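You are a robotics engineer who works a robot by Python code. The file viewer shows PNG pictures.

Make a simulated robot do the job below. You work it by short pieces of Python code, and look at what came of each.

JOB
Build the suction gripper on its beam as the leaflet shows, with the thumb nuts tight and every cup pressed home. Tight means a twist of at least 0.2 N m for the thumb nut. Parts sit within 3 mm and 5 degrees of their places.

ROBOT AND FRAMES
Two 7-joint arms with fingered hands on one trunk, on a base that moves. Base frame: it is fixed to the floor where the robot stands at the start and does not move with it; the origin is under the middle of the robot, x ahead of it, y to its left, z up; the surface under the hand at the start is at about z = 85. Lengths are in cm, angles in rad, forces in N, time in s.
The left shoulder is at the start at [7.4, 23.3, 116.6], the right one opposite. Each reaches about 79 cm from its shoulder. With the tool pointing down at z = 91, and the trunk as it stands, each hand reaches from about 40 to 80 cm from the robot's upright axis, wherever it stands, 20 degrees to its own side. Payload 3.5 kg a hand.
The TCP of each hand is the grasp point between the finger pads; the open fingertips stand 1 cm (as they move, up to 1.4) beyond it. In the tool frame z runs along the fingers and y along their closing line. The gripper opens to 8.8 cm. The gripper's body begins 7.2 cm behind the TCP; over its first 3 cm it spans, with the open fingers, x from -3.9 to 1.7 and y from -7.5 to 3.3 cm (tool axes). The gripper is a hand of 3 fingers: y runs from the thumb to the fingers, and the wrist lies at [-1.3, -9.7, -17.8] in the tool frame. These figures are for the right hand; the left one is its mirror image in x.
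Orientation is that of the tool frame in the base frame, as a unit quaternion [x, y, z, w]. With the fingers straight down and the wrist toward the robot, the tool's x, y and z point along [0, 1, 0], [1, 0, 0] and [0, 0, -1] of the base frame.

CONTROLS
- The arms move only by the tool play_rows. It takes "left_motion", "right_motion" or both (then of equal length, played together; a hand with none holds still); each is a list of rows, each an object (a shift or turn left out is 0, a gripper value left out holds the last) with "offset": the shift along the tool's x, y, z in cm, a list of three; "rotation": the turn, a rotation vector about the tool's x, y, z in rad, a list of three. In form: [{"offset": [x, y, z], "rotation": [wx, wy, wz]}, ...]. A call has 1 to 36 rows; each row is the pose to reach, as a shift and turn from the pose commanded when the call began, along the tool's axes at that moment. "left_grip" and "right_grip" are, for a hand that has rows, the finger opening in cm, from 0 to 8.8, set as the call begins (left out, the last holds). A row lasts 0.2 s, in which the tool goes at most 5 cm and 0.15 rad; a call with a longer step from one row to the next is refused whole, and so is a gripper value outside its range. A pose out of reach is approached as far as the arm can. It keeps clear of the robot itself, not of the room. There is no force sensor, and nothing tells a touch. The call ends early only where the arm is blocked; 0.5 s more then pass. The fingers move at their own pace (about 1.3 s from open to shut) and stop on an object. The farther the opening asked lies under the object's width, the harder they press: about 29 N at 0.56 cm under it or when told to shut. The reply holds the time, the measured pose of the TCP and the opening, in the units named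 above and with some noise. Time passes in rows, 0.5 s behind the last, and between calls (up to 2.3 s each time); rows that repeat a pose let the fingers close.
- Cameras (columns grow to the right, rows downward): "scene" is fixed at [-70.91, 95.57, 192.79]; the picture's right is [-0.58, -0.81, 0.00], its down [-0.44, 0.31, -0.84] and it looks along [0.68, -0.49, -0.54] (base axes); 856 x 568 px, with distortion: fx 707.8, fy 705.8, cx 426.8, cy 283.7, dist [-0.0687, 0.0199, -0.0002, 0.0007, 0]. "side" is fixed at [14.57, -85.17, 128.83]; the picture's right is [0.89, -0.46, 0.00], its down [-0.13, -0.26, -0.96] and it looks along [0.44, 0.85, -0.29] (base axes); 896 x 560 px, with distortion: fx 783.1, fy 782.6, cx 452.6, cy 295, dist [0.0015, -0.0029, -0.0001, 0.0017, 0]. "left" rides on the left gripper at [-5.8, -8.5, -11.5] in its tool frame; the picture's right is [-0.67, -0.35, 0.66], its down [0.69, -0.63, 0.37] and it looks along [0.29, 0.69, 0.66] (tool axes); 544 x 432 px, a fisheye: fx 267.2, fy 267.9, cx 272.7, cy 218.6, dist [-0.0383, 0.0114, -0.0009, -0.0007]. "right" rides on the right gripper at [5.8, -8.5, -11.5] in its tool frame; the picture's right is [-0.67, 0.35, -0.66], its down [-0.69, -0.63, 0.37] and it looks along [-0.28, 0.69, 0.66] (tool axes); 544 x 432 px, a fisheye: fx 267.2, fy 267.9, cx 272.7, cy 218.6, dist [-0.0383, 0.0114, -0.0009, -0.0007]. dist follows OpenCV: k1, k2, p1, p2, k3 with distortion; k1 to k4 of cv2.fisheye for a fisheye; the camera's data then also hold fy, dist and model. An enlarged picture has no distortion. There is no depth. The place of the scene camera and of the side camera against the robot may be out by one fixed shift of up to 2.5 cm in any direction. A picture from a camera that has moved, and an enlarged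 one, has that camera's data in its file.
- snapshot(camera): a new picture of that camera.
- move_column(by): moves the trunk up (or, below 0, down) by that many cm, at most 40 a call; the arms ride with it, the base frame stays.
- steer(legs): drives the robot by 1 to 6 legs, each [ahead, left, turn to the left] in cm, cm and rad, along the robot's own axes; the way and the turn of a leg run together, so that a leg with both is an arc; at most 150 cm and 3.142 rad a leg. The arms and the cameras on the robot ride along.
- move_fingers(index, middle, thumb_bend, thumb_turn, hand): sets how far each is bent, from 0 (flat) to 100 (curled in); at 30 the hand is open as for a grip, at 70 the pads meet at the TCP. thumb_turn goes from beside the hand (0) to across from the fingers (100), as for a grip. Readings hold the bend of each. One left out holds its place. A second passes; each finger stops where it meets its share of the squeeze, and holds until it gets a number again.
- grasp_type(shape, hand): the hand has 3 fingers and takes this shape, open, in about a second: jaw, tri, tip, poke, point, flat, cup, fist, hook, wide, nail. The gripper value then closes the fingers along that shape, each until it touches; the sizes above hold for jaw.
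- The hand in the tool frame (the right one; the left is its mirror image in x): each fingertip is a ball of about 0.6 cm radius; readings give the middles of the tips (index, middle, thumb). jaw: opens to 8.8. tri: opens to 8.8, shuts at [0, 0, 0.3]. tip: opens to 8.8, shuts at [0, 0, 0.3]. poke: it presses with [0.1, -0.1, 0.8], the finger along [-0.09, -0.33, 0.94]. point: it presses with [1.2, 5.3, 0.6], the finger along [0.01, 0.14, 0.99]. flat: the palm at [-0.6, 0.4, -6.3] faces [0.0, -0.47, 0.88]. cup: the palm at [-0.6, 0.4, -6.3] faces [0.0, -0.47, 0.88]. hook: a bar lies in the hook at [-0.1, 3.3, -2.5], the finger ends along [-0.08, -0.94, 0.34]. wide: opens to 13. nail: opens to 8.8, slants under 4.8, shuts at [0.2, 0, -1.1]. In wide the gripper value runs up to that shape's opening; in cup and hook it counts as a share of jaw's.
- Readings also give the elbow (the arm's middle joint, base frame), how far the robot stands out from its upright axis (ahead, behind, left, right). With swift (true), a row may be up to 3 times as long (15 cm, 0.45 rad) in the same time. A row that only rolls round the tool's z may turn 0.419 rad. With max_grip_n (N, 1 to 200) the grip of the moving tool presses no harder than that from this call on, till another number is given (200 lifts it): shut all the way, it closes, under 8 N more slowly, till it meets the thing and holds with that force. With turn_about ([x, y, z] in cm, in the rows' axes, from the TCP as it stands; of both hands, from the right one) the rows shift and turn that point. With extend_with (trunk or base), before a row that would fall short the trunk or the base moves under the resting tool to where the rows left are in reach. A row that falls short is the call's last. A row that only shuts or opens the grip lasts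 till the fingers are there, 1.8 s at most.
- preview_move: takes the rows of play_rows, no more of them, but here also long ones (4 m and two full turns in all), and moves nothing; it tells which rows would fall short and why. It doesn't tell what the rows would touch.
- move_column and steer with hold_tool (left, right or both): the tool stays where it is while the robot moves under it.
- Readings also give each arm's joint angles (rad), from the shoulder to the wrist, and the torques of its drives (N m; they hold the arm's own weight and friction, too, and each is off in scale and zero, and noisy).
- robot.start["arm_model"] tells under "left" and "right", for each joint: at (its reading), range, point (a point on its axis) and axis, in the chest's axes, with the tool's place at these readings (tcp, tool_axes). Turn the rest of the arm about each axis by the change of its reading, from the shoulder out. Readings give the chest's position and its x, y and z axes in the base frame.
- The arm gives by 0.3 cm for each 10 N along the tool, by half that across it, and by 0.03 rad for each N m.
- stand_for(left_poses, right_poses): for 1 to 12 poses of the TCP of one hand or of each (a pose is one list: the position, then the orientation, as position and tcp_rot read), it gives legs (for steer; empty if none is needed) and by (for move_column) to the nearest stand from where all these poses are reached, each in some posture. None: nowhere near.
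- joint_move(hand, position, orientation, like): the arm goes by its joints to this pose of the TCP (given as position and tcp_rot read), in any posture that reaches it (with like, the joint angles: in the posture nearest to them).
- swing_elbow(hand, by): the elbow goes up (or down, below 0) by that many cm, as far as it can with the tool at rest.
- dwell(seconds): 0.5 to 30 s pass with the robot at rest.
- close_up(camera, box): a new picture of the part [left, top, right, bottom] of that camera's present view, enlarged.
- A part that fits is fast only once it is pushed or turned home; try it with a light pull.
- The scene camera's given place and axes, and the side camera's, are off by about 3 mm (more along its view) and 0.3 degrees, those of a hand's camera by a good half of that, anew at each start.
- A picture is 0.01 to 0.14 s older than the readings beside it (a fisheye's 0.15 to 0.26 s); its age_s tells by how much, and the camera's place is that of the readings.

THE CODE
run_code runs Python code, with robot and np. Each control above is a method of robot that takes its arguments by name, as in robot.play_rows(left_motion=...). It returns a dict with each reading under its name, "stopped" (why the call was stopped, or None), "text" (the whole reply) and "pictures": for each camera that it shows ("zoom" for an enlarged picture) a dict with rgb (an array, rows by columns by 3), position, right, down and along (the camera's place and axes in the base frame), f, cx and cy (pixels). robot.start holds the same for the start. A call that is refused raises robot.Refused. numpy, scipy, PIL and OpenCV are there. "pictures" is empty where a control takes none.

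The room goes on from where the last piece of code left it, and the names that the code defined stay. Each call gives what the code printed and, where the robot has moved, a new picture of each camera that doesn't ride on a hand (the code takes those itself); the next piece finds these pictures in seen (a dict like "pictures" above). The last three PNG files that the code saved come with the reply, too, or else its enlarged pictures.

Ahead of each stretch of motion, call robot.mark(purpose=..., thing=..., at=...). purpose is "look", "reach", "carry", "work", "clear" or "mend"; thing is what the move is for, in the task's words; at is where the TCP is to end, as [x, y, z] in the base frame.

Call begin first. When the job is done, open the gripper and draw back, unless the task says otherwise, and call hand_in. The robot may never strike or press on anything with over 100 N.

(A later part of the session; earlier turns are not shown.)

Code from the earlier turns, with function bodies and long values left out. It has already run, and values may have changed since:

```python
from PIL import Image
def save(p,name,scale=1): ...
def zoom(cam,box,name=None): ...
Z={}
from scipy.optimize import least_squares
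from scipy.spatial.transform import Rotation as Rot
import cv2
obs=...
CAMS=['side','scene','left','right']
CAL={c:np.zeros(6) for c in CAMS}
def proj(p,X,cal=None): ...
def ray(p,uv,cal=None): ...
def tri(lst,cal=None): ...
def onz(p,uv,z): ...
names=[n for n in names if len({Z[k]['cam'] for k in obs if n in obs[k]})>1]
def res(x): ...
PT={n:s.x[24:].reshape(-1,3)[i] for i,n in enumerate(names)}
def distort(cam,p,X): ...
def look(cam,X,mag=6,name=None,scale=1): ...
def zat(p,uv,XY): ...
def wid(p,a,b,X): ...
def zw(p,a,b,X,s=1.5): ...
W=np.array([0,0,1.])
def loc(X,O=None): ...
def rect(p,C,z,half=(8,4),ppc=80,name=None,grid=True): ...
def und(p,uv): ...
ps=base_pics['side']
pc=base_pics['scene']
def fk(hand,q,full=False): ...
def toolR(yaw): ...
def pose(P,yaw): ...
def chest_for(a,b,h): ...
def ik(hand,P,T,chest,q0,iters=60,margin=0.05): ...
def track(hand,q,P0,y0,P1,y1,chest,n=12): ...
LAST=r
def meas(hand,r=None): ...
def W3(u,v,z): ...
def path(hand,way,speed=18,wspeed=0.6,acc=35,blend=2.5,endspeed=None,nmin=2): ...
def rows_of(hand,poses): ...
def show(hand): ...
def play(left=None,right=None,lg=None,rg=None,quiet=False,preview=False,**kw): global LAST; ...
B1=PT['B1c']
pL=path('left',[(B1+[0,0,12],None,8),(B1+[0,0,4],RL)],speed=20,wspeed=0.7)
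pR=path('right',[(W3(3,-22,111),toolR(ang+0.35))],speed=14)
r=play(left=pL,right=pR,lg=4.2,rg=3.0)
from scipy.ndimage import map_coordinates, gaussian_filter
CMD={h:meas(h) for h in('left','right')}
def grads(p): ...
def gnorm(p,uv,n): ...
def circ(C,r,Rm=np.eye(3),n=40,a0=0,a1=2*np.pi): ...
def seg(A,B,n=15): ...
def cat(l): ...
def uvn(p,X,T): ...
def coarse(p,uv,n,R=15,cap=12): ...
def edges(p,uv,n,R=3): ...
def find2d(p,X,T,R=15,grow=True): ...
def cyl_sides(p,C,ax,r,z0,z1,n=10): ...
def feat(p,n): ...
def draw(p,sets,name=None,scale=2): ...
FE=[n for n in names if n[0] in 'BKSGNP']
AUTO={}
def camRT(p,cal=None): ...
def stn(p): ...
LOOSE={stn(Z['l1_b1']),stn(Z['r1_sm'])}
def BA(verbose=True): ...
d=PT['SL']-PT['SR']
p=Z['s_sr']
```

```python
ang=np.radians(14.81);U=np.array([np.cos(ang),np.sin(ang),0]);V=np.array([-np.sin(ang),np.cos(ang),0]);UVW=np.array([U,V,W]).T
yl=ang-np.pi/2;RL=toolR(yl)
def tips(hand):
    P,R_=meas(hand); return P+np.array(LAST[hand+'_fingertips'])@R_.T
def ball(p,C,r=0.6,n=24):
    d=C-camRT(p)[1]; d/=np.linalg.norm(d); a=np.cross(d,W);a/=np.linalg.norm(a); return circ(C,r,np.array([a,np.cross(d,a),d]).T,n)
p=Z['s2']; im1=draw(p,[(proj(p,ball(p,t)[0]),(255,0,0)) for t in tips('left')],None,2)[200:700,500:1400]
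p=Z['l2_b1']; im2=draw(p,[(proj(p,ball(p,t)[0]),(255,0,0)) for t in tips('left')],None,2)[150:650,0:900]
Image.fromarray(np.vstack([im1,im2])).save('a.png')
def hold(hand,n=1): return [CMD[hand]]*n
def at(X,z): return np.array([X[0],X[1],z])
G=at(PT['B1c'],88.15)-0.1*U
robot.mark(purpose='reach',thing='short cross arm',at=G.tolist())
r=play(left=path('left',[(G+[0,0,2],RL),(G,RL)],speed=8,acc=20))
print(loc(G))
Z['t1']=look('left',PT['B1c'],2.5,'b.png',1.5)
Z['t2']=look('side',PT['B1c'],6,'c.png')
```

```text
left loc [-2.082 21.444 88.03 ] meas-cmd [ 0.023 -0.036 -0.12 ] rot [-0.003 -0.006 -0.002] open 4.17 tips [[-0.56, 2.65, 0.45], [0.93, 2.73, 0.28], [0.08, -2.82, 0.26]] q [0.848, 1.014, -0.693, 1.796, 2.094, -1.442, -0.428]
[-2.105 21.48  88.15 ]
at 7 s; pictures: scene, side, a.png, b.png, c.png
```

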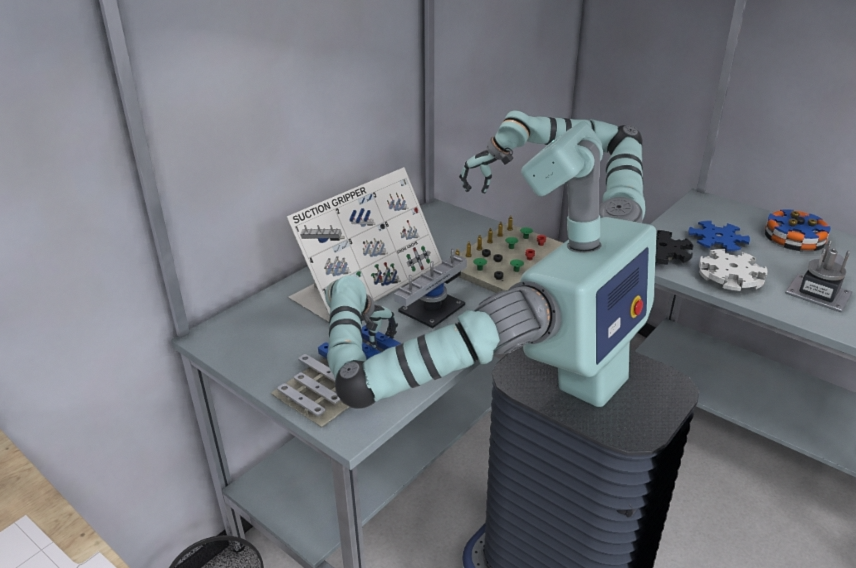

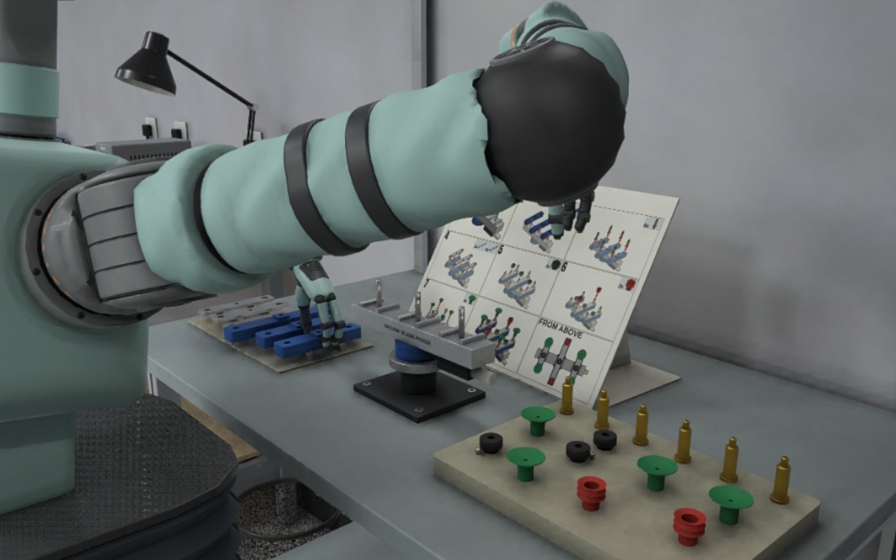

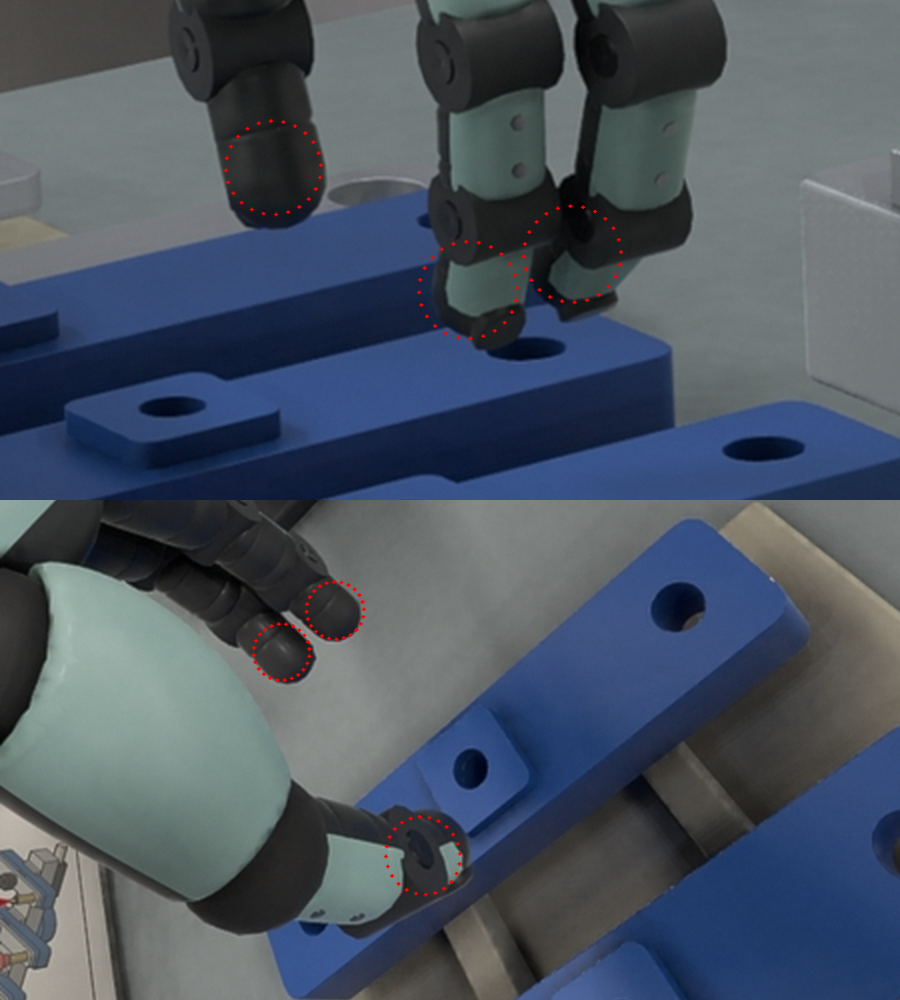

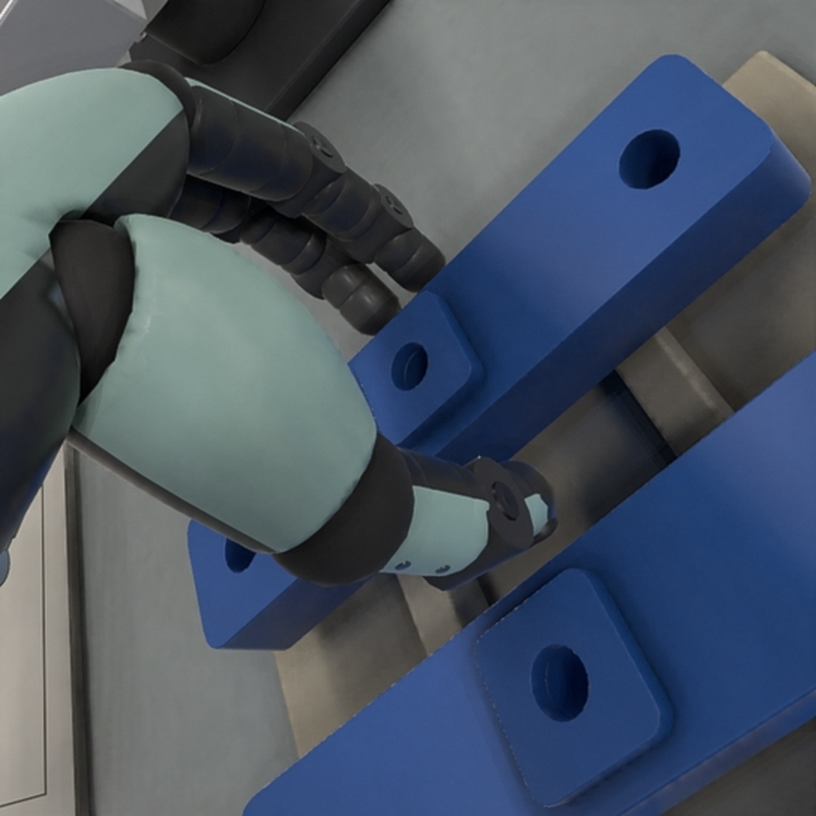

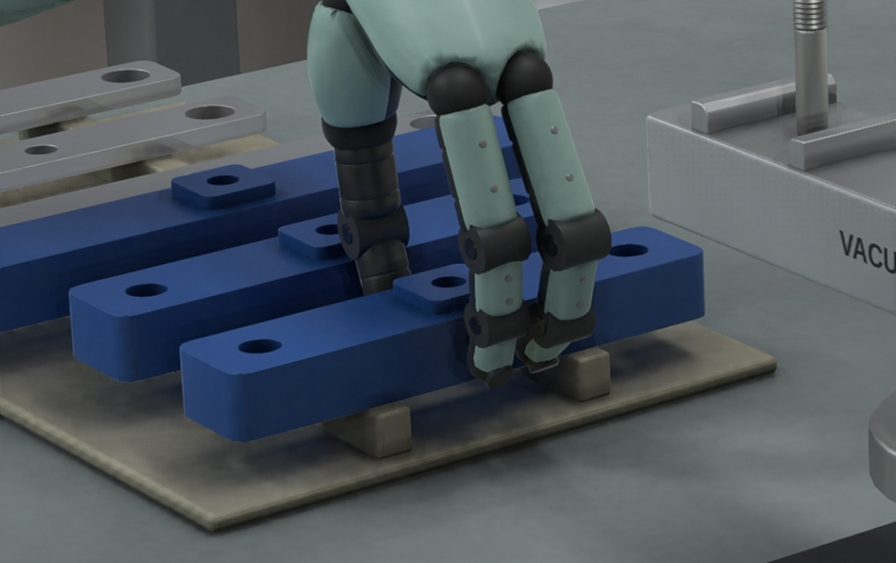

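```python
def rrect(a,b,rc,z,n=5):
    l=[seg([-a+rc,-b,z],[a-rc,-b,z],int(a*4)),seg([a-rc,b,z],[-a+rc,b,z],int(a*4)),seg([a,-b+rc,z],[a,b-rc,z],8),seg([-a,b-rc,z],[-a,-b+rc,z],8)]
    return cat(l)
def model_bar(half):
    def f(c):   # c: camera place in the part's frame; origin: middle of the top face
        l=[circ([-half,0,0],0.54,n=30),circ([half,0,0],0.54,n=30),circ([0,0,0.4],0.45,n=30),rrect(half+1.6,1.5,0.5,0)]
        s=np.sign(c[1]); l.append(seg([-half-1,1.5*s,-1.8],[half+1,1.5*s,-1.8],24))
        return cat(l)
    return f
def model_strip(half):
    def f(c):
        l=[circ([-half,0,0],0.74,n=36),circ([half,0,0],0.74,n=36),circ([0,0,0],0.48,n=30),rrect(half+1.4,1.2,0.5,0)]
        s=np.sign(c[1]); l.append(seg([-half-.8,1.2*s,-0.6],[half+.8,1.2*s,-0.6],24))
        return cat(l)
    return f
def fitpose(pics,model,P,Rm,sig=(0.3,0.05),sched=(8,6,4,3,2,2),mask=None,verbose=True,name=None,scale=1.0,axial=False):
    P=np.array(P,float);Rm=Rm.copy();P0,R0=P.copy(),Rm.copy()
    for Rr in sched:
        A=[];b=[];w=[];pid=[]
        for ip,p in enumerate(pics):
            X,T=model(Rm.T@(camRT(p)[1]-P)); X=X@Rm.T+P; T=T@Rm.T
            uv,n=uvn(p,X,T); s,ww=edges(p,uv,n,Rr)
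            if mask is not None: ww=ww*mask(p,uv+n*s[:,None],n)
            J=np.stack([((proj(p,X+1e-3*e)-uv)*n).sum(1)/1e-3 for e in np.eye(3)]+[((proj(p,X+1e-3*np.cross(e,X-P))-uv)*n).sum(1)/1e-3 for e in np.eye(3)],1)
            A.append(J);b.append(s);w.append(ww);pid+= [ip]*len(s)
        A=np.vstack(A);b=np.concatenate(b);w=np.concatenate(w);pid=np.array(pid)
        Wp=np.diag(1/np.repeat(sig,3)**2); x0=np.r_[P0-P,Rot.from_matrix(R0@Rm.T).as_rotvec()]; x=np.zeros(6); e=b
        for j in range(8):
            c=max(0.7,Rr/2*0.7**j); ww=w/(1+(e/c)**2)**2/4
            H=(A*ww[:,None]).T@A+Wp; x=np.linalg.solve(H,(A*ww[:,None]).T@b+Wp@x0); e=b-A@x
        P=P+x[:3];Rm=Rot.from_rotvec(x[3:]).as_matrix()@Rm
    if verbose: print('  fit inliers',[(p['cam'],int(((np.abs(e)<1)&(w>.3))[pid==i].sum()),int((pid==i).sum())) for i,p in enumerate(pics)],'sd',np.sqrt(np.diag(np.linalg.inv(H))))
    if name:
        ims=[draw(p,[(proj(p,model(Rm.T@(camRT(p)[1]-P))[0]@Rm.T+P),(255,0,0))],None,scale) for p in pics]
        h=max(i.shape[0] for i in ims); Image.fromarray(np.hstack([np.pad(i,((0,h-i.shape[0]),(0,0),(0,0))) for i in ims])).save(name)
    return P,Rm
def rv(Rm,ref=None): return Rot.from_matrix(Rm@(UVW if ref is None else ref).T).as_rotvec()@UVW
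robot.mark(purpose='reach',thing='short cross arm',at=G.tolist())
r=play(left=hold('left'),lg=0,max_grip_n=20)
pics=[look('left',PT['B1c'],2.5),look('side',PT['B1c'],6)]
P,Rm=fitpose(pics,model_bar(5.5),at(PT['B1c'],88.36),UVW,name='a.png',scale=1.3)
print(loc(P),loc(PT['B1c']),rv(Rm))
```

```text
left loc [-2.063 21.398 88.04 ] meas-cmd [ 0.042 -0.083 -0.11 ] rot [-0.001 -0.006 -0.002] open 2.57 tips [[-0.54, 1.67, 0.33], [0.95, 1.78, 0.3], [0.01, -1.96, 0.22]] q [0.848, 1.014, -0.695, 1.796, 2.094, -1.442, -0.426]
  fit inliers [('left', 67, 186), ('side', 129, 186)] sd [0.012 0.009 0.006 0.006 0.002 0.002]
[-1.961 21.631 88.316] [-2.005 21.48  88.762] [-0.002  0.001 -0.006]
at 8 s; pictures: scene, side, a.png
```

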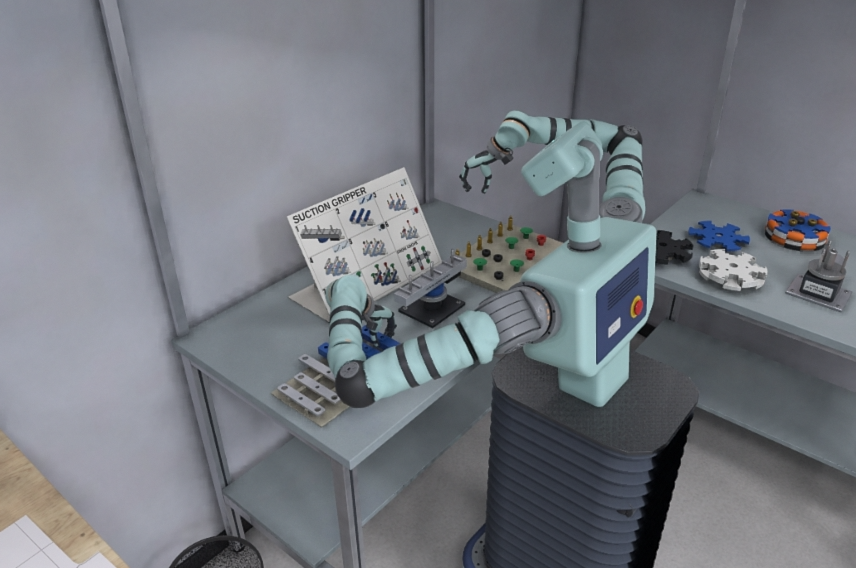

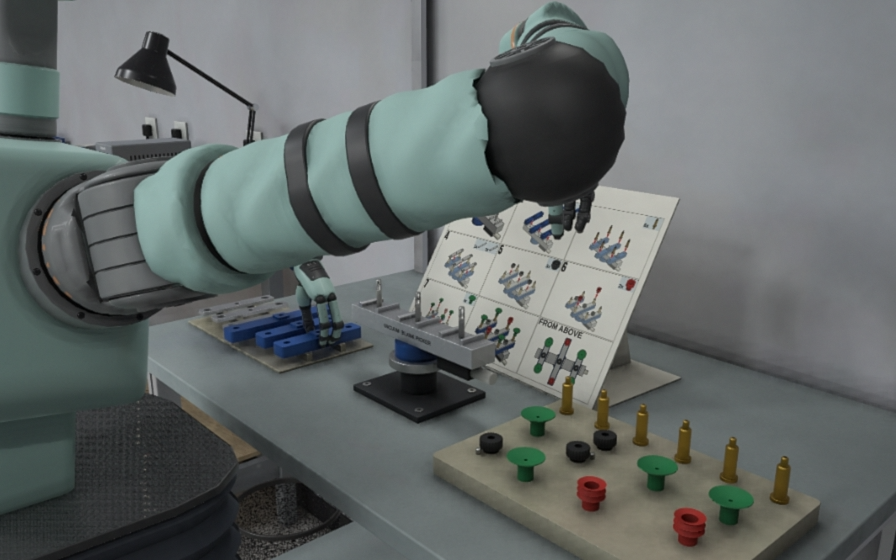

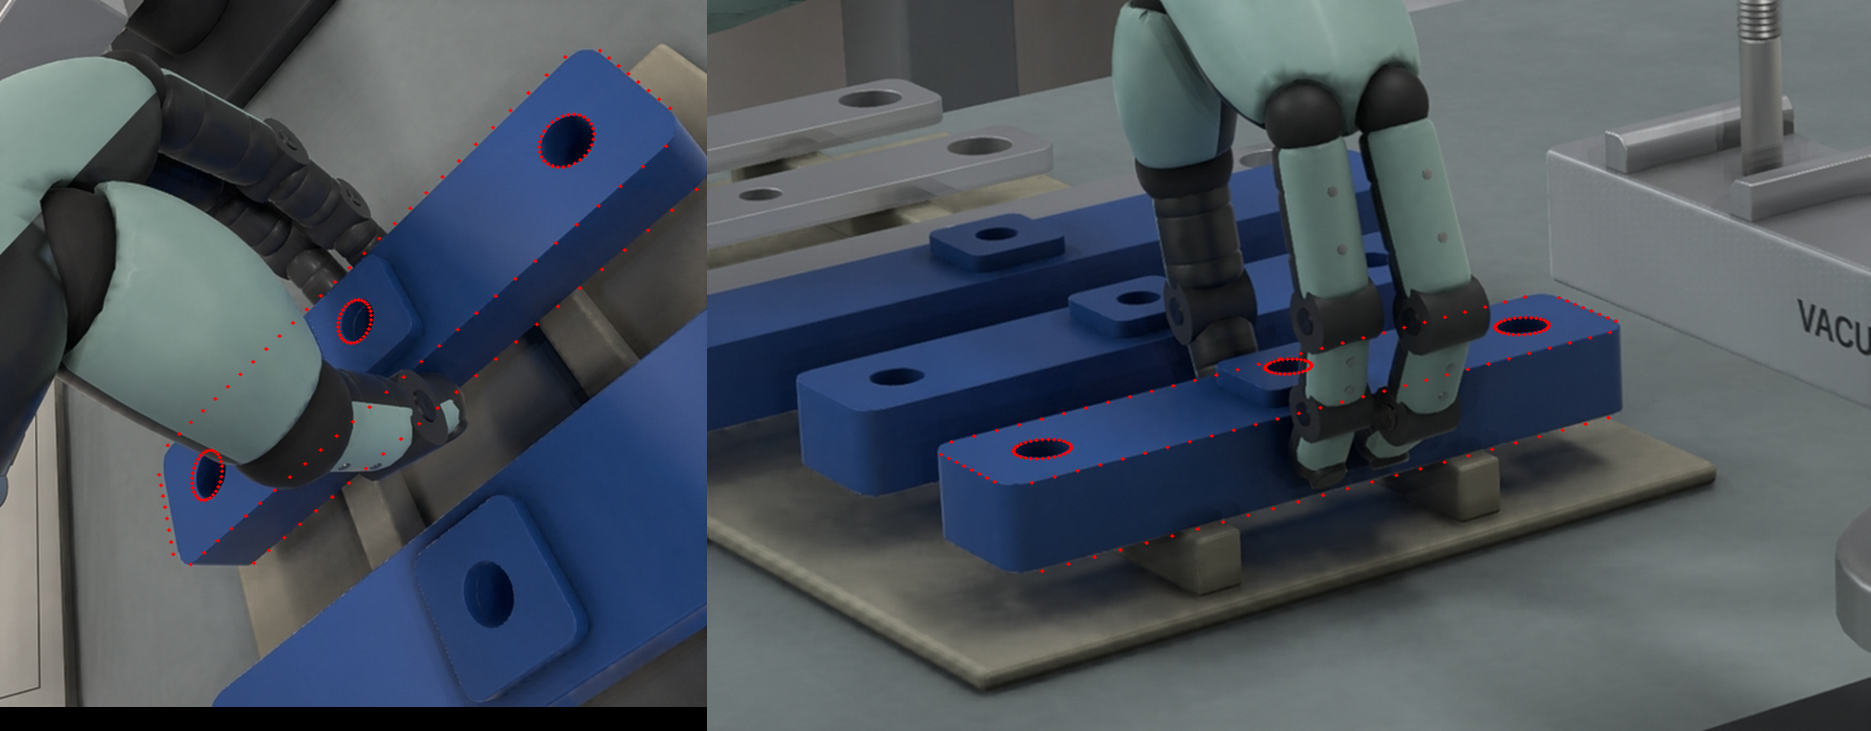

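```python
def edge_off(pics,X,T,Rr=5):
    pass
def dimfit(ks,C,z,mk,vals):
    sc=[]
    for v_ in vals:
        t=0
        for k in ks:
            p=Z[k]; X,T=mk(v_); X=X@UVW.T+at(C,z); T=T@UVW.T; uv,n=uvn(p,X,T); t+=np.tanh(gnorm(p,uv[:,None],n)/25).mean()
        sc.append(t)
    return round(float(vals[int(np.argmax(sc))]),3)
vs=np.arange(-0.2,0.2,0.005)
for k in ('l2_b1','s_b','c_b'):
    print(k,'bar half width',[1.5+dimfit([k],PT['B2c'],88.36,lambda d:seg([-6,s*(1.5+d),0],[6,s*(1.5+d),0],40),vs) for s in(-1,1)],'half length',[7.1+dimfit([k],PT['B2c'],88.36,lambda d:seg([s*(7.1+d),-.9,0],[s*(7.1+d),.9,0],20),vs) for s in(-1,1)],
      'hole',0.54+dimfit([k],PT['B2c'],88.36,lambda d:cat([circ([5.5,0,0],.54+d),circ([-5.5,0,0],.54+d)]),vs),0.45+dimfit([k],PT['B2c'],88.76,lambda d:circ([0,0,0],.45+d),vs))
print('thick',1.8+dimfit(['s_b'],PT['B1c'],88.36,lambda d:seg([-6,-1.45,-1.8-d],[6,-1.45,-1.8-d],40),vs),1.8+dimfit(['l2_b1'],PT['B1c'],88.36,lambda d:seg([-6,1.45,-1.8-d],[0,1.45,-1.8-d],40),vs))
k='c_k'
print('strip half width',[1.2+dimfit([k],PT['K2c'],87.15,lambda d:seg([-6,s*(1.2+d),0],[6,s*(1.2+d),0],40),vs) for s in(-1,1)],'half length',[6.9+dimfit([k],PT['K2c'],87.15,lambda d:seg([s*(6.9+d),-.7,0],[s*(6.9+d),.7,0],20),vs) for s in(-1,1)],
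      'hole',0.74+dimfit([k],PT['K2c'],87.15,lambda d:cat([circ([5.5,0,0],.74+d),circ([-5.5,0,0],.74+d)]),vs),0.48+dimfit([k],PT['K2c'],87.15,lambda d:circ([0,0,0],.48+d),vs),'thick',0.6+dimfit([k],PT['K2c'],87.15,lambda d:seg([-6,1.2,-.6-d],[6,1.2,-.6-d],40),vs))
def inhand(hand,P,Rm):
    Pm,Rt=meas(hand); return Rt.T@(P-Pm),Rt.T@Rm
def outhand(hand,H):
    Pm,Rt=meas(hand); return Pm+Rt@H[0],Rt@H[1]
def goal(hand,P,Rm,Pg,Rg):
    """commanded pose that takes the held part from (P,Rm) to (Pg,Rg)"""
    D=Rg@Rm.T; Pc,Rc=CMD[hand]; return Pg+D@(Pc-P),D@Rc
HELD=inhand('left',P,Rm)
Pg,Rg=goal('left',P,Rm,at(PT['SL'],99.45+1.75+1.0),UVW)
c=CMD['left'][0]
pp=path('left',[(at(c,Pg[2]+2.5),None,7),(Pg+[0,0,2.5],None,2.5),(Pg,Rg)],speed=14,acc=25)
robot.mark(purpose='carry',thing='short cross arm',at=Pg.tolist())
r=play(left=pp)
P,Rm=outhand('left',HELD); print(loc(P),rv(Rm))
look('left',P,2.2,'a.png',1.5); look('side',P-[0,0,2],6,'b.png'); look('right',P-[0,0,2],5,'c.png');
```

```text
l2_b1 bar half width [1.485, 1.635] half length [7.08, 7.06] hole 0.53 0.435
s_b bar half width [1.535, 1.5] half length [7.119999999999999, 7.069999999999999] hole 0.515 0.42000000000000004
c_b bar half width [1.475, 1.5] half length [7.1049999999999995, 7.06] hole 0.52 0.43
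thick 1.7850000000000001 1.8800000000000001
strip half width [1.195, 1.165] half length [6.890000000000001, 6.885000000000001] hole 0.72 0.45999999999999996 thick 0.52
left loc [ -0.318   8.317 102.03 ] meas-cmd [-0.174 -0.028 -0.003] rot [-0.005 -0.003 -0.001] open 2.09 tips [[-0.46, 1.63, 0.43], [0.9, 1.74, 0.32], [0.01, -1.96, 0.22]] q [1.335, 0.813, -0.819, 1.733, 2.168, -1.548, 0.016]
[ -0.218   8.552 102.306] [-0.004  0.003  0.001]
at 12 s; pictures: scene, side, a.png, b.png, c.png
```

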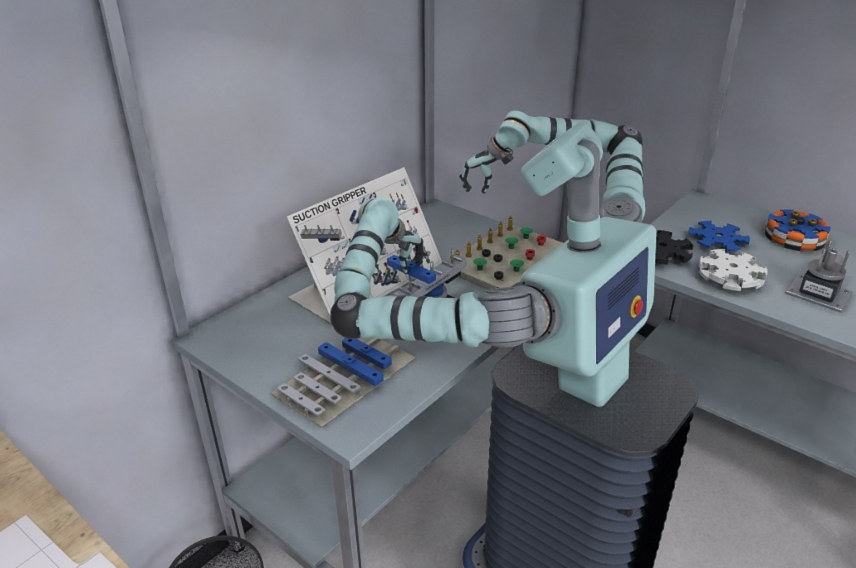

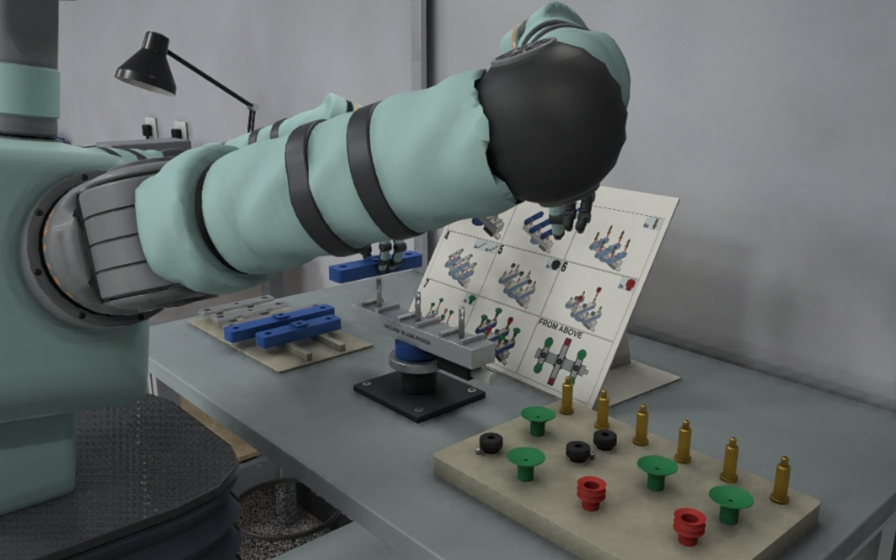

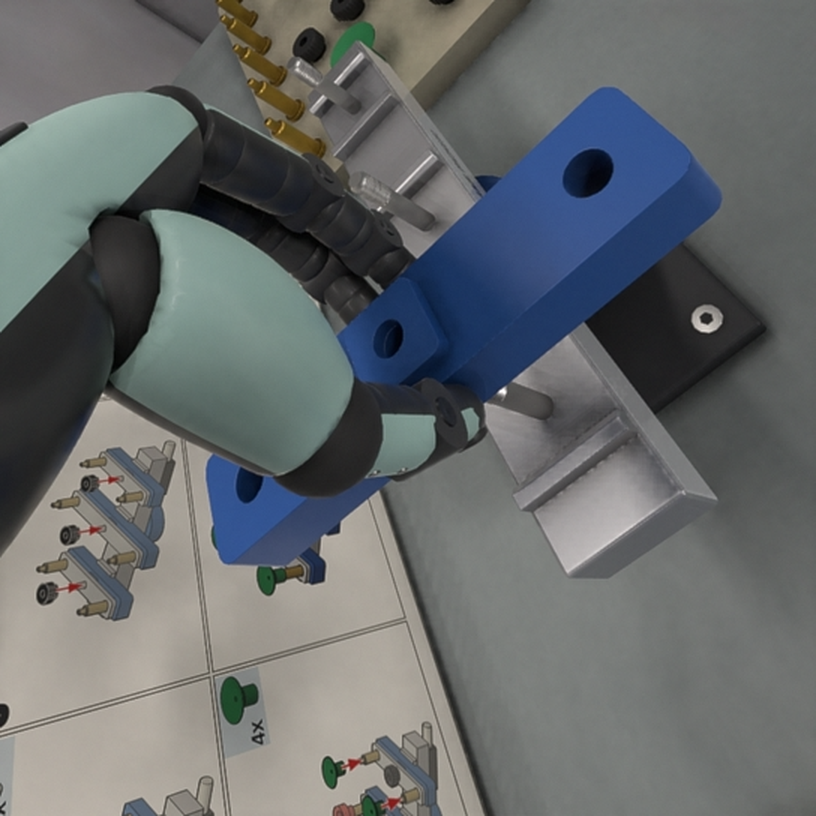

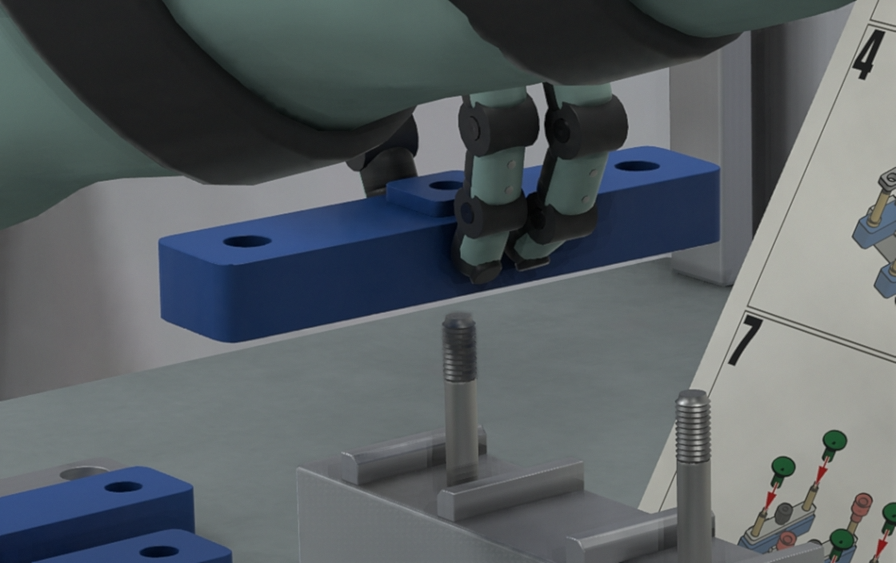

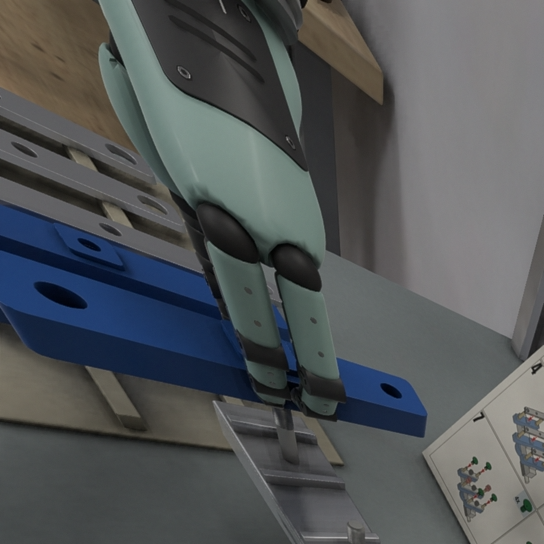

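```python
def model_bar(half):
    def f(c):
        l=[circ([-half,0,0],0.53,n=36),circ([half,0,0],0.53,n=36),circ([0,0,0.4],0.43,n=36),rrect(half+1.59,1.49,0.5,0)]
        s=np.sign(c[1]); l.append(seg([-half-1,1.49*s,-1.79],[half+1,1.49*s,-1.79],24))
        return cat(l)
    return f
ZB=95.39
for k in ('r_sm','l_sl','r_sr','s_sl','s_sr','c_beam'):
    print(k,'half width',[round(1.95+dimfit([k],PT['SM'],ZB,lambda d:seg([s*(1.95+d),-11,0],[s*(1.95+d),11,0],100),vs),3) for s in(-1,1)],'ends',[round(12+dimfit([k],PT['SM'],ZB,lambda d:seg([-1.7,s*(12+d),0],[1.7,s*(12+d),0],30),np.arange(-.6,.6,.005)),3) for s in(-1,1)])
obsW={n:[(Z[k],obs[k][n]) for k in obs if n in obs[k]] for n in('Wnl','Wnr')}
obsW['Wnl'].append((Z['c_beam'],(267,501)));obsW['Wnr'].append((Z['c_beam'],(587,466)))
for n in obsW: PT[n]=tri(obsW[n]); print(n,loc(PT[n]))
p=Z['r_sr']; Image.fromarray(np.hstack([rect(Z['r_sr'],PT['SR'],ZB,(3,5)),rect(Z['l_sl'],PT['SL'],ZB,(3,5)),rect(Z['s_sl'],PT['SL'],ZB,(3,5))])).save('a.png')
```

```text
r_sm half width [1.985, 1.835] ends [11.4, 12.335]
l_sl half width [1.935, 1.82] ends [11.4, 12.39]
r_sr half width [1.98, 1.84] ends [12.375, 11.4]
s_sl half width [2.04, 1.845] ends [11.4, 11.41]
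s_sr half width [2.02, 1.84] ends [12.58, 11.4]
c_beam half width [1.88, 1.855] ends [12.355, 12.55]
Wnl [-2.807  6.682 86.572]
Wnr [-4.607 -5.603 85.984]
at 12 s; pictures: a.png
```

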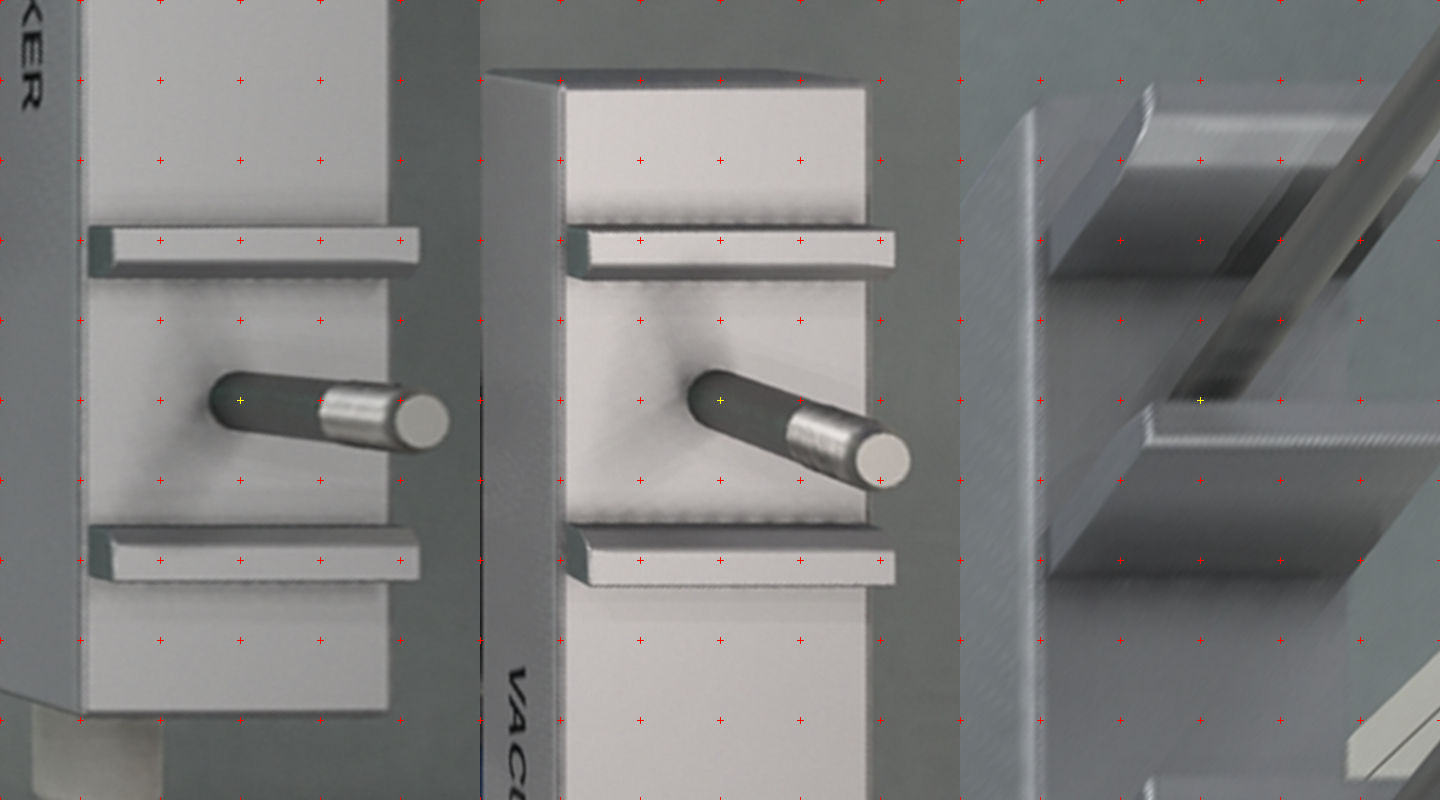

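```python
ZB=95.33
PT['Wnl']=tri(obsW['Wnl'][:-1]); print(loc(PT['Wnl']))
def stat_beam(p,studs=('SL','SM','SR')):
    l=[]
    for n in studs:
        C=PT[n]; d=C-camRT(p)[1]; a=np.arctan2(d[1],d[0])
        l+=[circ(C,0.27,n=12,a0=a-1.2,a1=a+1.2),cyl_sides(p,C,W,0.365,-3.8,-1.7)]
    l+=[seg(W3(1.9,-12,ZB),W3(1.9,12,ZB),30),circ(PT['Wnl'],0.72,n=24),circ(PT['Wnr'],0.72,n=24)]
    l+=[seg(W3(-1.7,s*12.38,ZB),W3(1.7,s*12.38,ZB),12) for s in(-1,1)]
    return cat(l)
def regcam(pics,stat,sig=(0.06,0.0015),sched=(5,4,3,2),name=None,verbose=True):
    key=stn(pics[0]); CAL[key]=np.zeros(6)
    for Rr in sched:
        A=[];b=[];w=[];c0=CAL[key].copy()
        for p in pics:
            CAL[key]=c0; X,T=stat(p); keep=(X-p['position'])@p['along']>3; X,T=X[keep],T[keep]
            uv,n=uvn(p,X,T); s,ww=edges(p,uv,n,Rr); J=[]
            for e in np.eye(6): CAL[key]=c0+1e-4*e; J.append(((proj(p,X)-uv)*n).sum(1)/1e-4)
            A.append(np.array(J).T);b.append(s);w.append(ww)
        A=np.vstack(A);b=np.concatenate(b);w=np.concatenate(w);Wp=np.diag(1/np.repeat(sig,3)**2);e=b
        for j in range(8):
            c=max(0.7,Rr/2*0.7**j); ww=w/(1+(e/c)**2)**2/4
            x=np.linalg.solve((A*ww[:,None]).T@A+Wp,(A*ww[:,None]).T@b-Wp@c0); e=b-A@x
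        CAL[key]=c0+x
    if verbose: print('  reg',key[0],CAL[key][:3],CAL[key][3:]*1000,'inl',int(((np.abs(e)<1)&(w>.3)).sum()))
    if name: Image.fromarray(np.hstack([draw(p,[(proj(p,stat(p)[0]),(255,0,0))],None,1.5) for p in pics])).save(name)
def est_long(model,P,Rm,stat=None,name='a.png',cams=('side','scene')):
    hp=[look('left',P,2.2),look('left',P-4*U,3.5)]
    if stat is not None: regcam(hp+[look('left',W3(0,-4,97),3)],stat)
    fx=[look(c,P,6) for c in cams]
    P1,R1=fitpose(fx,model,P,Rm); print(' fixed only',loc(P1),rv(R1))
    P2,R2=fitpose(hp,model,P,Rm); print(' hand only ',loc(P2),rv(R2))
    P3,R3=fitpose(fx+hp,model,P2,R2); print(' all       ',loc(P3),rv(R3))
    ims=[]
    for p in [hp[0]]+fx:
        sets=[(proj(p,model(R3.T@(camRT(p)[1]-P3))[0]@R3.T+P3),(255,0,0))]+([(proj(p,stat(p)[0]),(255,255,0))] if stat else [])
        im=draw(p,sets,None,1.3)[:707]; ims.append(im if p['cam']=='left' else im[:,im.shape[1]//2-400:im.shape[1]//2+400])
    Image.fromarray(np.hstack(ims)).save(name)
    return P3,R3
P,Rm=est_long(model_bar(5.5),*outhand('left',HELD),stat=stat_beam)
```

```text
[-4.616  5.583 85.974]
  reg left [ 0.01  -0.005  0.055] [-0.513  0.741  0.267] inl 275
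  fit inliers [('side', 149, 204), ('scene', 179, 204)] sd [0.011 0.011 0.005 0.005 0.002 0.002]
 fixed only [ -0.255   8.419 102.219] [ 0.015  0.001 -0.012]
  fit inliers [('left', 166, 204), ('left', 119, 204)] sd [0.008 0.013 0.017 0.006 0.004 0.003]
 hand only  [ -0.281   8.444 102.175] [ 0.013 -0.    -0.011]
  fit inliers [('side', 126, 204), ('scene', 155, 204), ('left', 163, 204), ('left', 95, 204)] sd [0.006 0.006 0.005 0.004 0.001 0.002]
 all        [ -0.282   8.463 102.221] [ 0.005  0.001 -0.013]
at 12 s; pictures: none, as the robot has not moved
```

```python
P=W3(-0.27,8.44,102.21); Rm=Rot.from_rotvec(UVW@np.array([0.012,0.001,-0.012])).as_matrix()@UVW
HELD=inhand('left',P,Rm)
Pg,Rg=goal('left',P,Rm,at(PT['SL'],99.46+1.79+0.25),UVW)
robot.mark(purpose='carry',thing='short cross arm',at=Pg.tolist())
r=play(left=path('left',[(Pg,Rg)],speed=3,acc=8))
P,Rm=outhand('left',HELD); print(loc(P),rv(Rm))
P,Rm=est_long(model_bar(5.5),P,Rm,stat=stat_beam)
```

```text
left loc [  0.027   8.412 101.21 ] meas-cmd [-0.099  0.011 -0.115] rot [ 0.003 -0.005 -0.003] open 2.09 tips [[-0.46, 1.63, 0.43], [0.9, 1.74, 0.32], [0.01, -1.96, 0.22]] q [1.316, 0.812, -0.815, 1.728, 2.145, -1.532, 0.0]
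[  0.074   8.536 101.39 ] [ 0.008 -0.002 -0.002]
  reg left [ 0.026  0.034 -0.035] [-0.156  0.338  0.167] inl 274
  fit inliers [('side', 148, 204), ('scene', 183, 204)] sd [0.011 0.011 0.005 0.005 0.002 0.002]
 fixed only [  0.058   8.538 101.51 ] [ 0.009 -0.002 -0.003]
  fit inliers [('left', 171, 204), ('left', 108, 204)] sd [0.008 0.012 0.017 0.006 0.004 0.003]
 hand only  [  0.042   8.467 101.464] [ 0.005 -0.002 -0.004]
  fit inliers [('side', 154, 204), ('scene', 183, 204), ('left', 145, 204), ('left', 101, 204)] sd [0.006 0.006 0.004 0.004 0.001 0.001]
 all        [  0.041   8.523 101.514] [ 0.012 -0.002 -0.001]
at 13 s; pictures: scene, side
```

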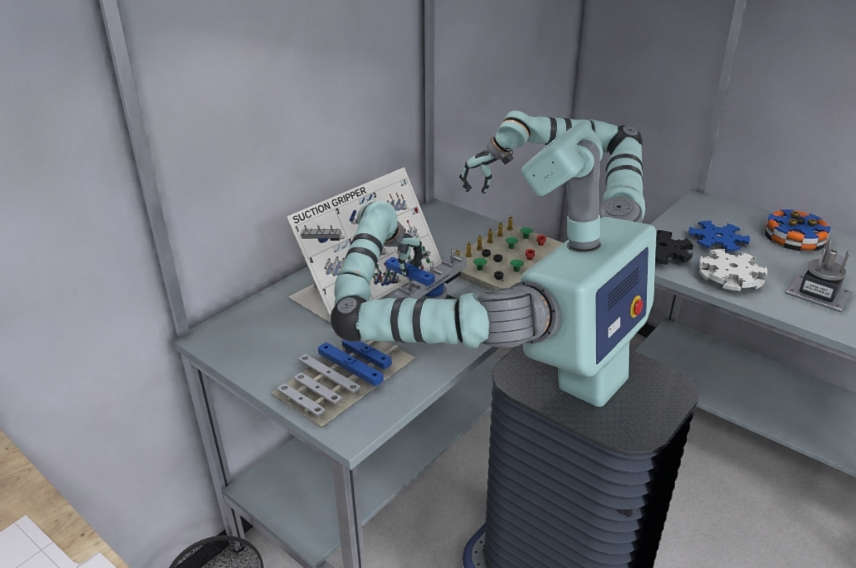

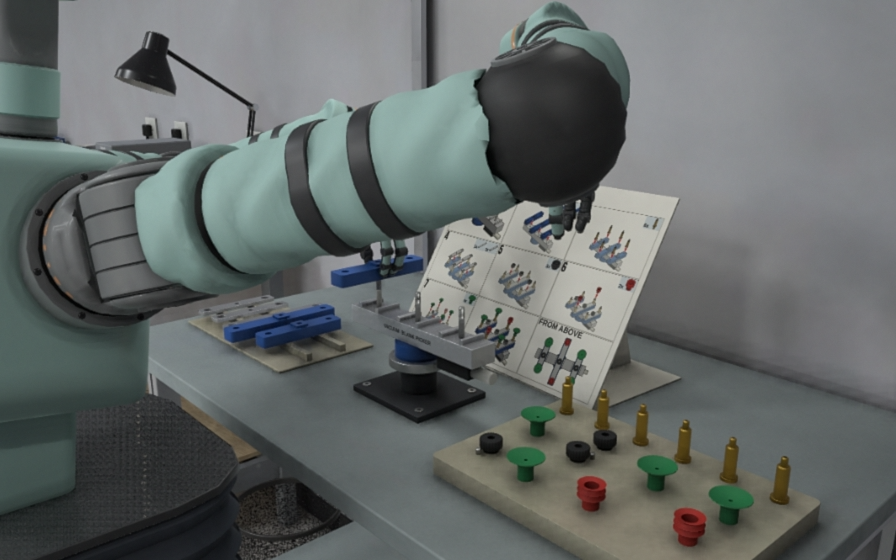

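```python
def est_long(model,P,Rm,stat=None,name='a.png',cams=('side','scene'),v=True):
    hp=[look('left',P,2.2),look('left',P-4*U,3.5)]
    if stat is not None: regcam(hp+[look('left',W3(0,-4,97),3)],stat,verbose=False)
    fx=[look(c,P,6) for c in cams]
    P2,R2=fitpose(hp,model,P,Rm,verbose=False,sched=(12,8,6,4,3,2,2))
    P1,R1=fitpose(fx,model,P2,R2,verbose=False)
    P3,R3=fitpose(fx+hp,model,P2,R2,verbose=v)
    if v: print(' fixed only',loc(P1),rv(R1)); print(' hand only ',loc(P2),rv(R2)); print(' all       ',loc(P3),rv(R3))
    ims=[]
    for p in [hp[0]]+fx:
        sets=[(proj(p,model(R3.T@(camRT(p)[1]-P3))[0]@R3.T+P3),(255,0,0))]
        im=draw(p,sets,None,1.0)[:544]; ims.append(im if p['cam']=='left' else im[:,im.shape[1]//2-330:im.shape[1]//2+330])
    if name: Image.fromarray(np.hstack(ims)).save(name)
    return P3,R3
HELD=inhand('left',P,Rm)
Pg,Rg=goal('left',P,Rm,at(PT['SL'],ZB+1.79+0.25),UVW)
c=CMD['left'][0]
robot.mark(purpose='carry',thing='short cross arm',at=Pg.tolist())
r=play(left=path('left',[(at(Pg,c[2]-0.2),Rg,0.2),(Pg,Rg)],speed=3,acc=4))
P,Rm=outhand('left',HELD); print(loc(P),rv(Rm))
P,Rm=est_long(model_bar(5.5),P,Rm,stat=stat_beam)
```

```text
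left loc [ 0.017  8.373 97.22 ] meas-cmd [-0.067 -0.     0.038] rot [ 0.003 -0.006 -0.003] open 2.12 tips [[-0.54, 1.71, 0.47], [0.86, 1.7, 0.23], [-0.12, -2.0, 0.16]] q [1.225, 0.787, -0.824, 1.733, 2.061, -1.475, -0.061]
[ 0.031  8.488 97.523] [-0.    -0.001  0.001]
  fit inliers [('side', 149, 204), ('scene', 149, 204), ('left', 126, 204), ('left', 78, 204)] sd [0.007 0.007 0.005 0.004 0.001 0.001]
 fixed only [-0.019  8.503 97.444] [-0.005 -0.031  0.02 ]
 hand only  [-0.052  8.577 97.504] [-0.007 -0.032  0.023]
 all        [-0.03   8.52  97.443] [-0.008 -0.03   0.019]
at 15 s; pictures: scene, side, a.png
```

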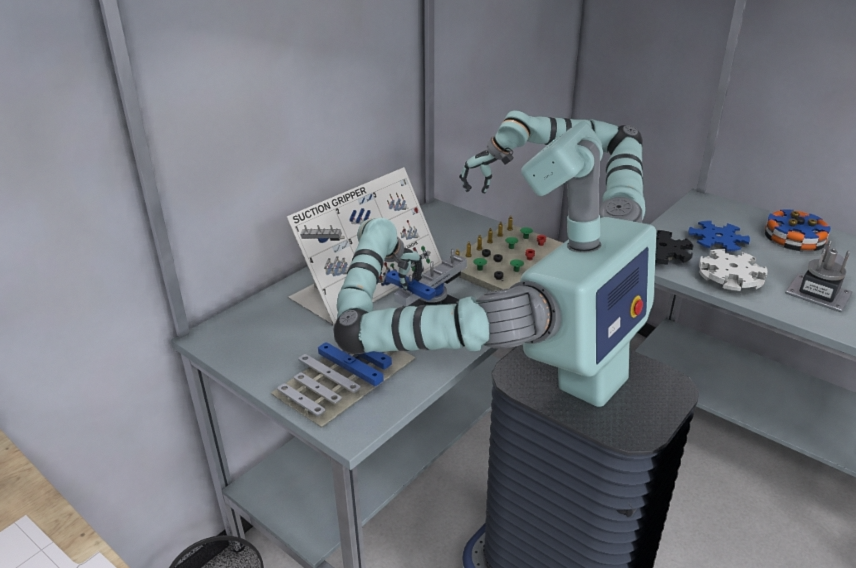

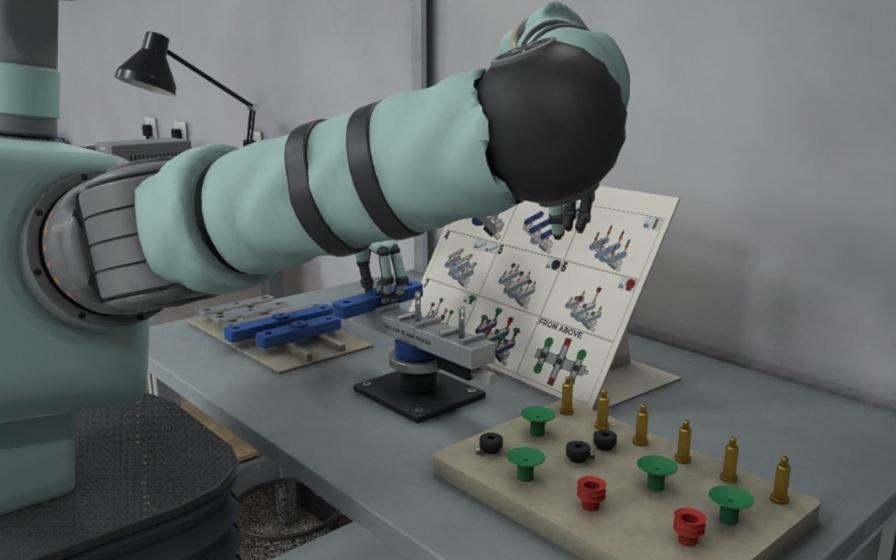

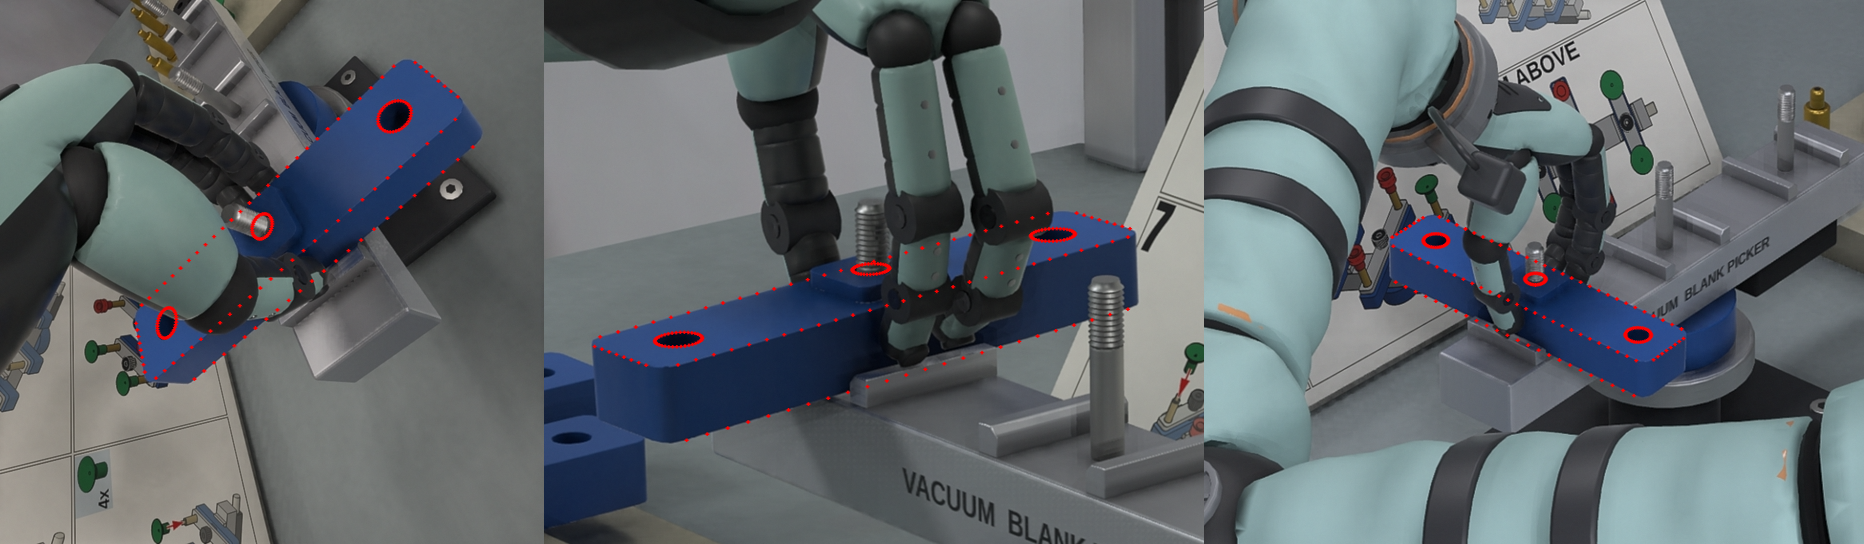

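```python
def grip_pose_long(n,z): return at(PT[n],z)-0.1*U-0.08*V
G=grip_pose_long('B2c',88.2)
c=CMD['left'][0]
robot.mark(purpose='clear',thing='short cross arm',at=at(c,103).tolist())
play(left=hold('left'),lg=4.2,quiet=True)
robot.mark(purpose='reach',thing='second short cross arm',at=G.tolist())
pp=path('left',[(at(c,103.5),RL,2.5),(at(G,103.5)-3*V,None,7),(at(G,93),None,3),(G,RL)],speed=16,acc=30,endspeed=12)
r=play(left=pp)
pics=[look('side',PT['SL']-[0,0,2],6),look('scene',PT['SL']-[0,0,2],6)]
BAR={}
BAR['L']=fitpose(pics,model_bar(5.5),at(PT['SL'],ZB+1.79),UVW,name='a.png'); print(loc(BAR['L'][0]),rv(BAR['L'][1]))
look('left',PT['B2c'],2.5,'b.png');
```

```text
left loc [-2.225 26.964 88.22 ] meas-cmd [-0.115 -0.03   0.02 ] rot [-0.004 -0.003 -0.002] open 4.28 tips [[-0.43, 2.74, 0.32], [0.89, 2.65, 0.26], [0.04, -2.83, 0.28]] q [0.775, 1.121, -0.628, 1.756, 2.215, -1.478, -0.564]
  fit inliers [('side', 165, 204), ('scene', 189, 204)] sd [0.01  0.011 0.005 0.004 0.001 0.002]
[-0.016  8.519 97.15 ] [0.002 0.    0.002]
at 20 s; pictures: scene, side, a.png, b.png
```

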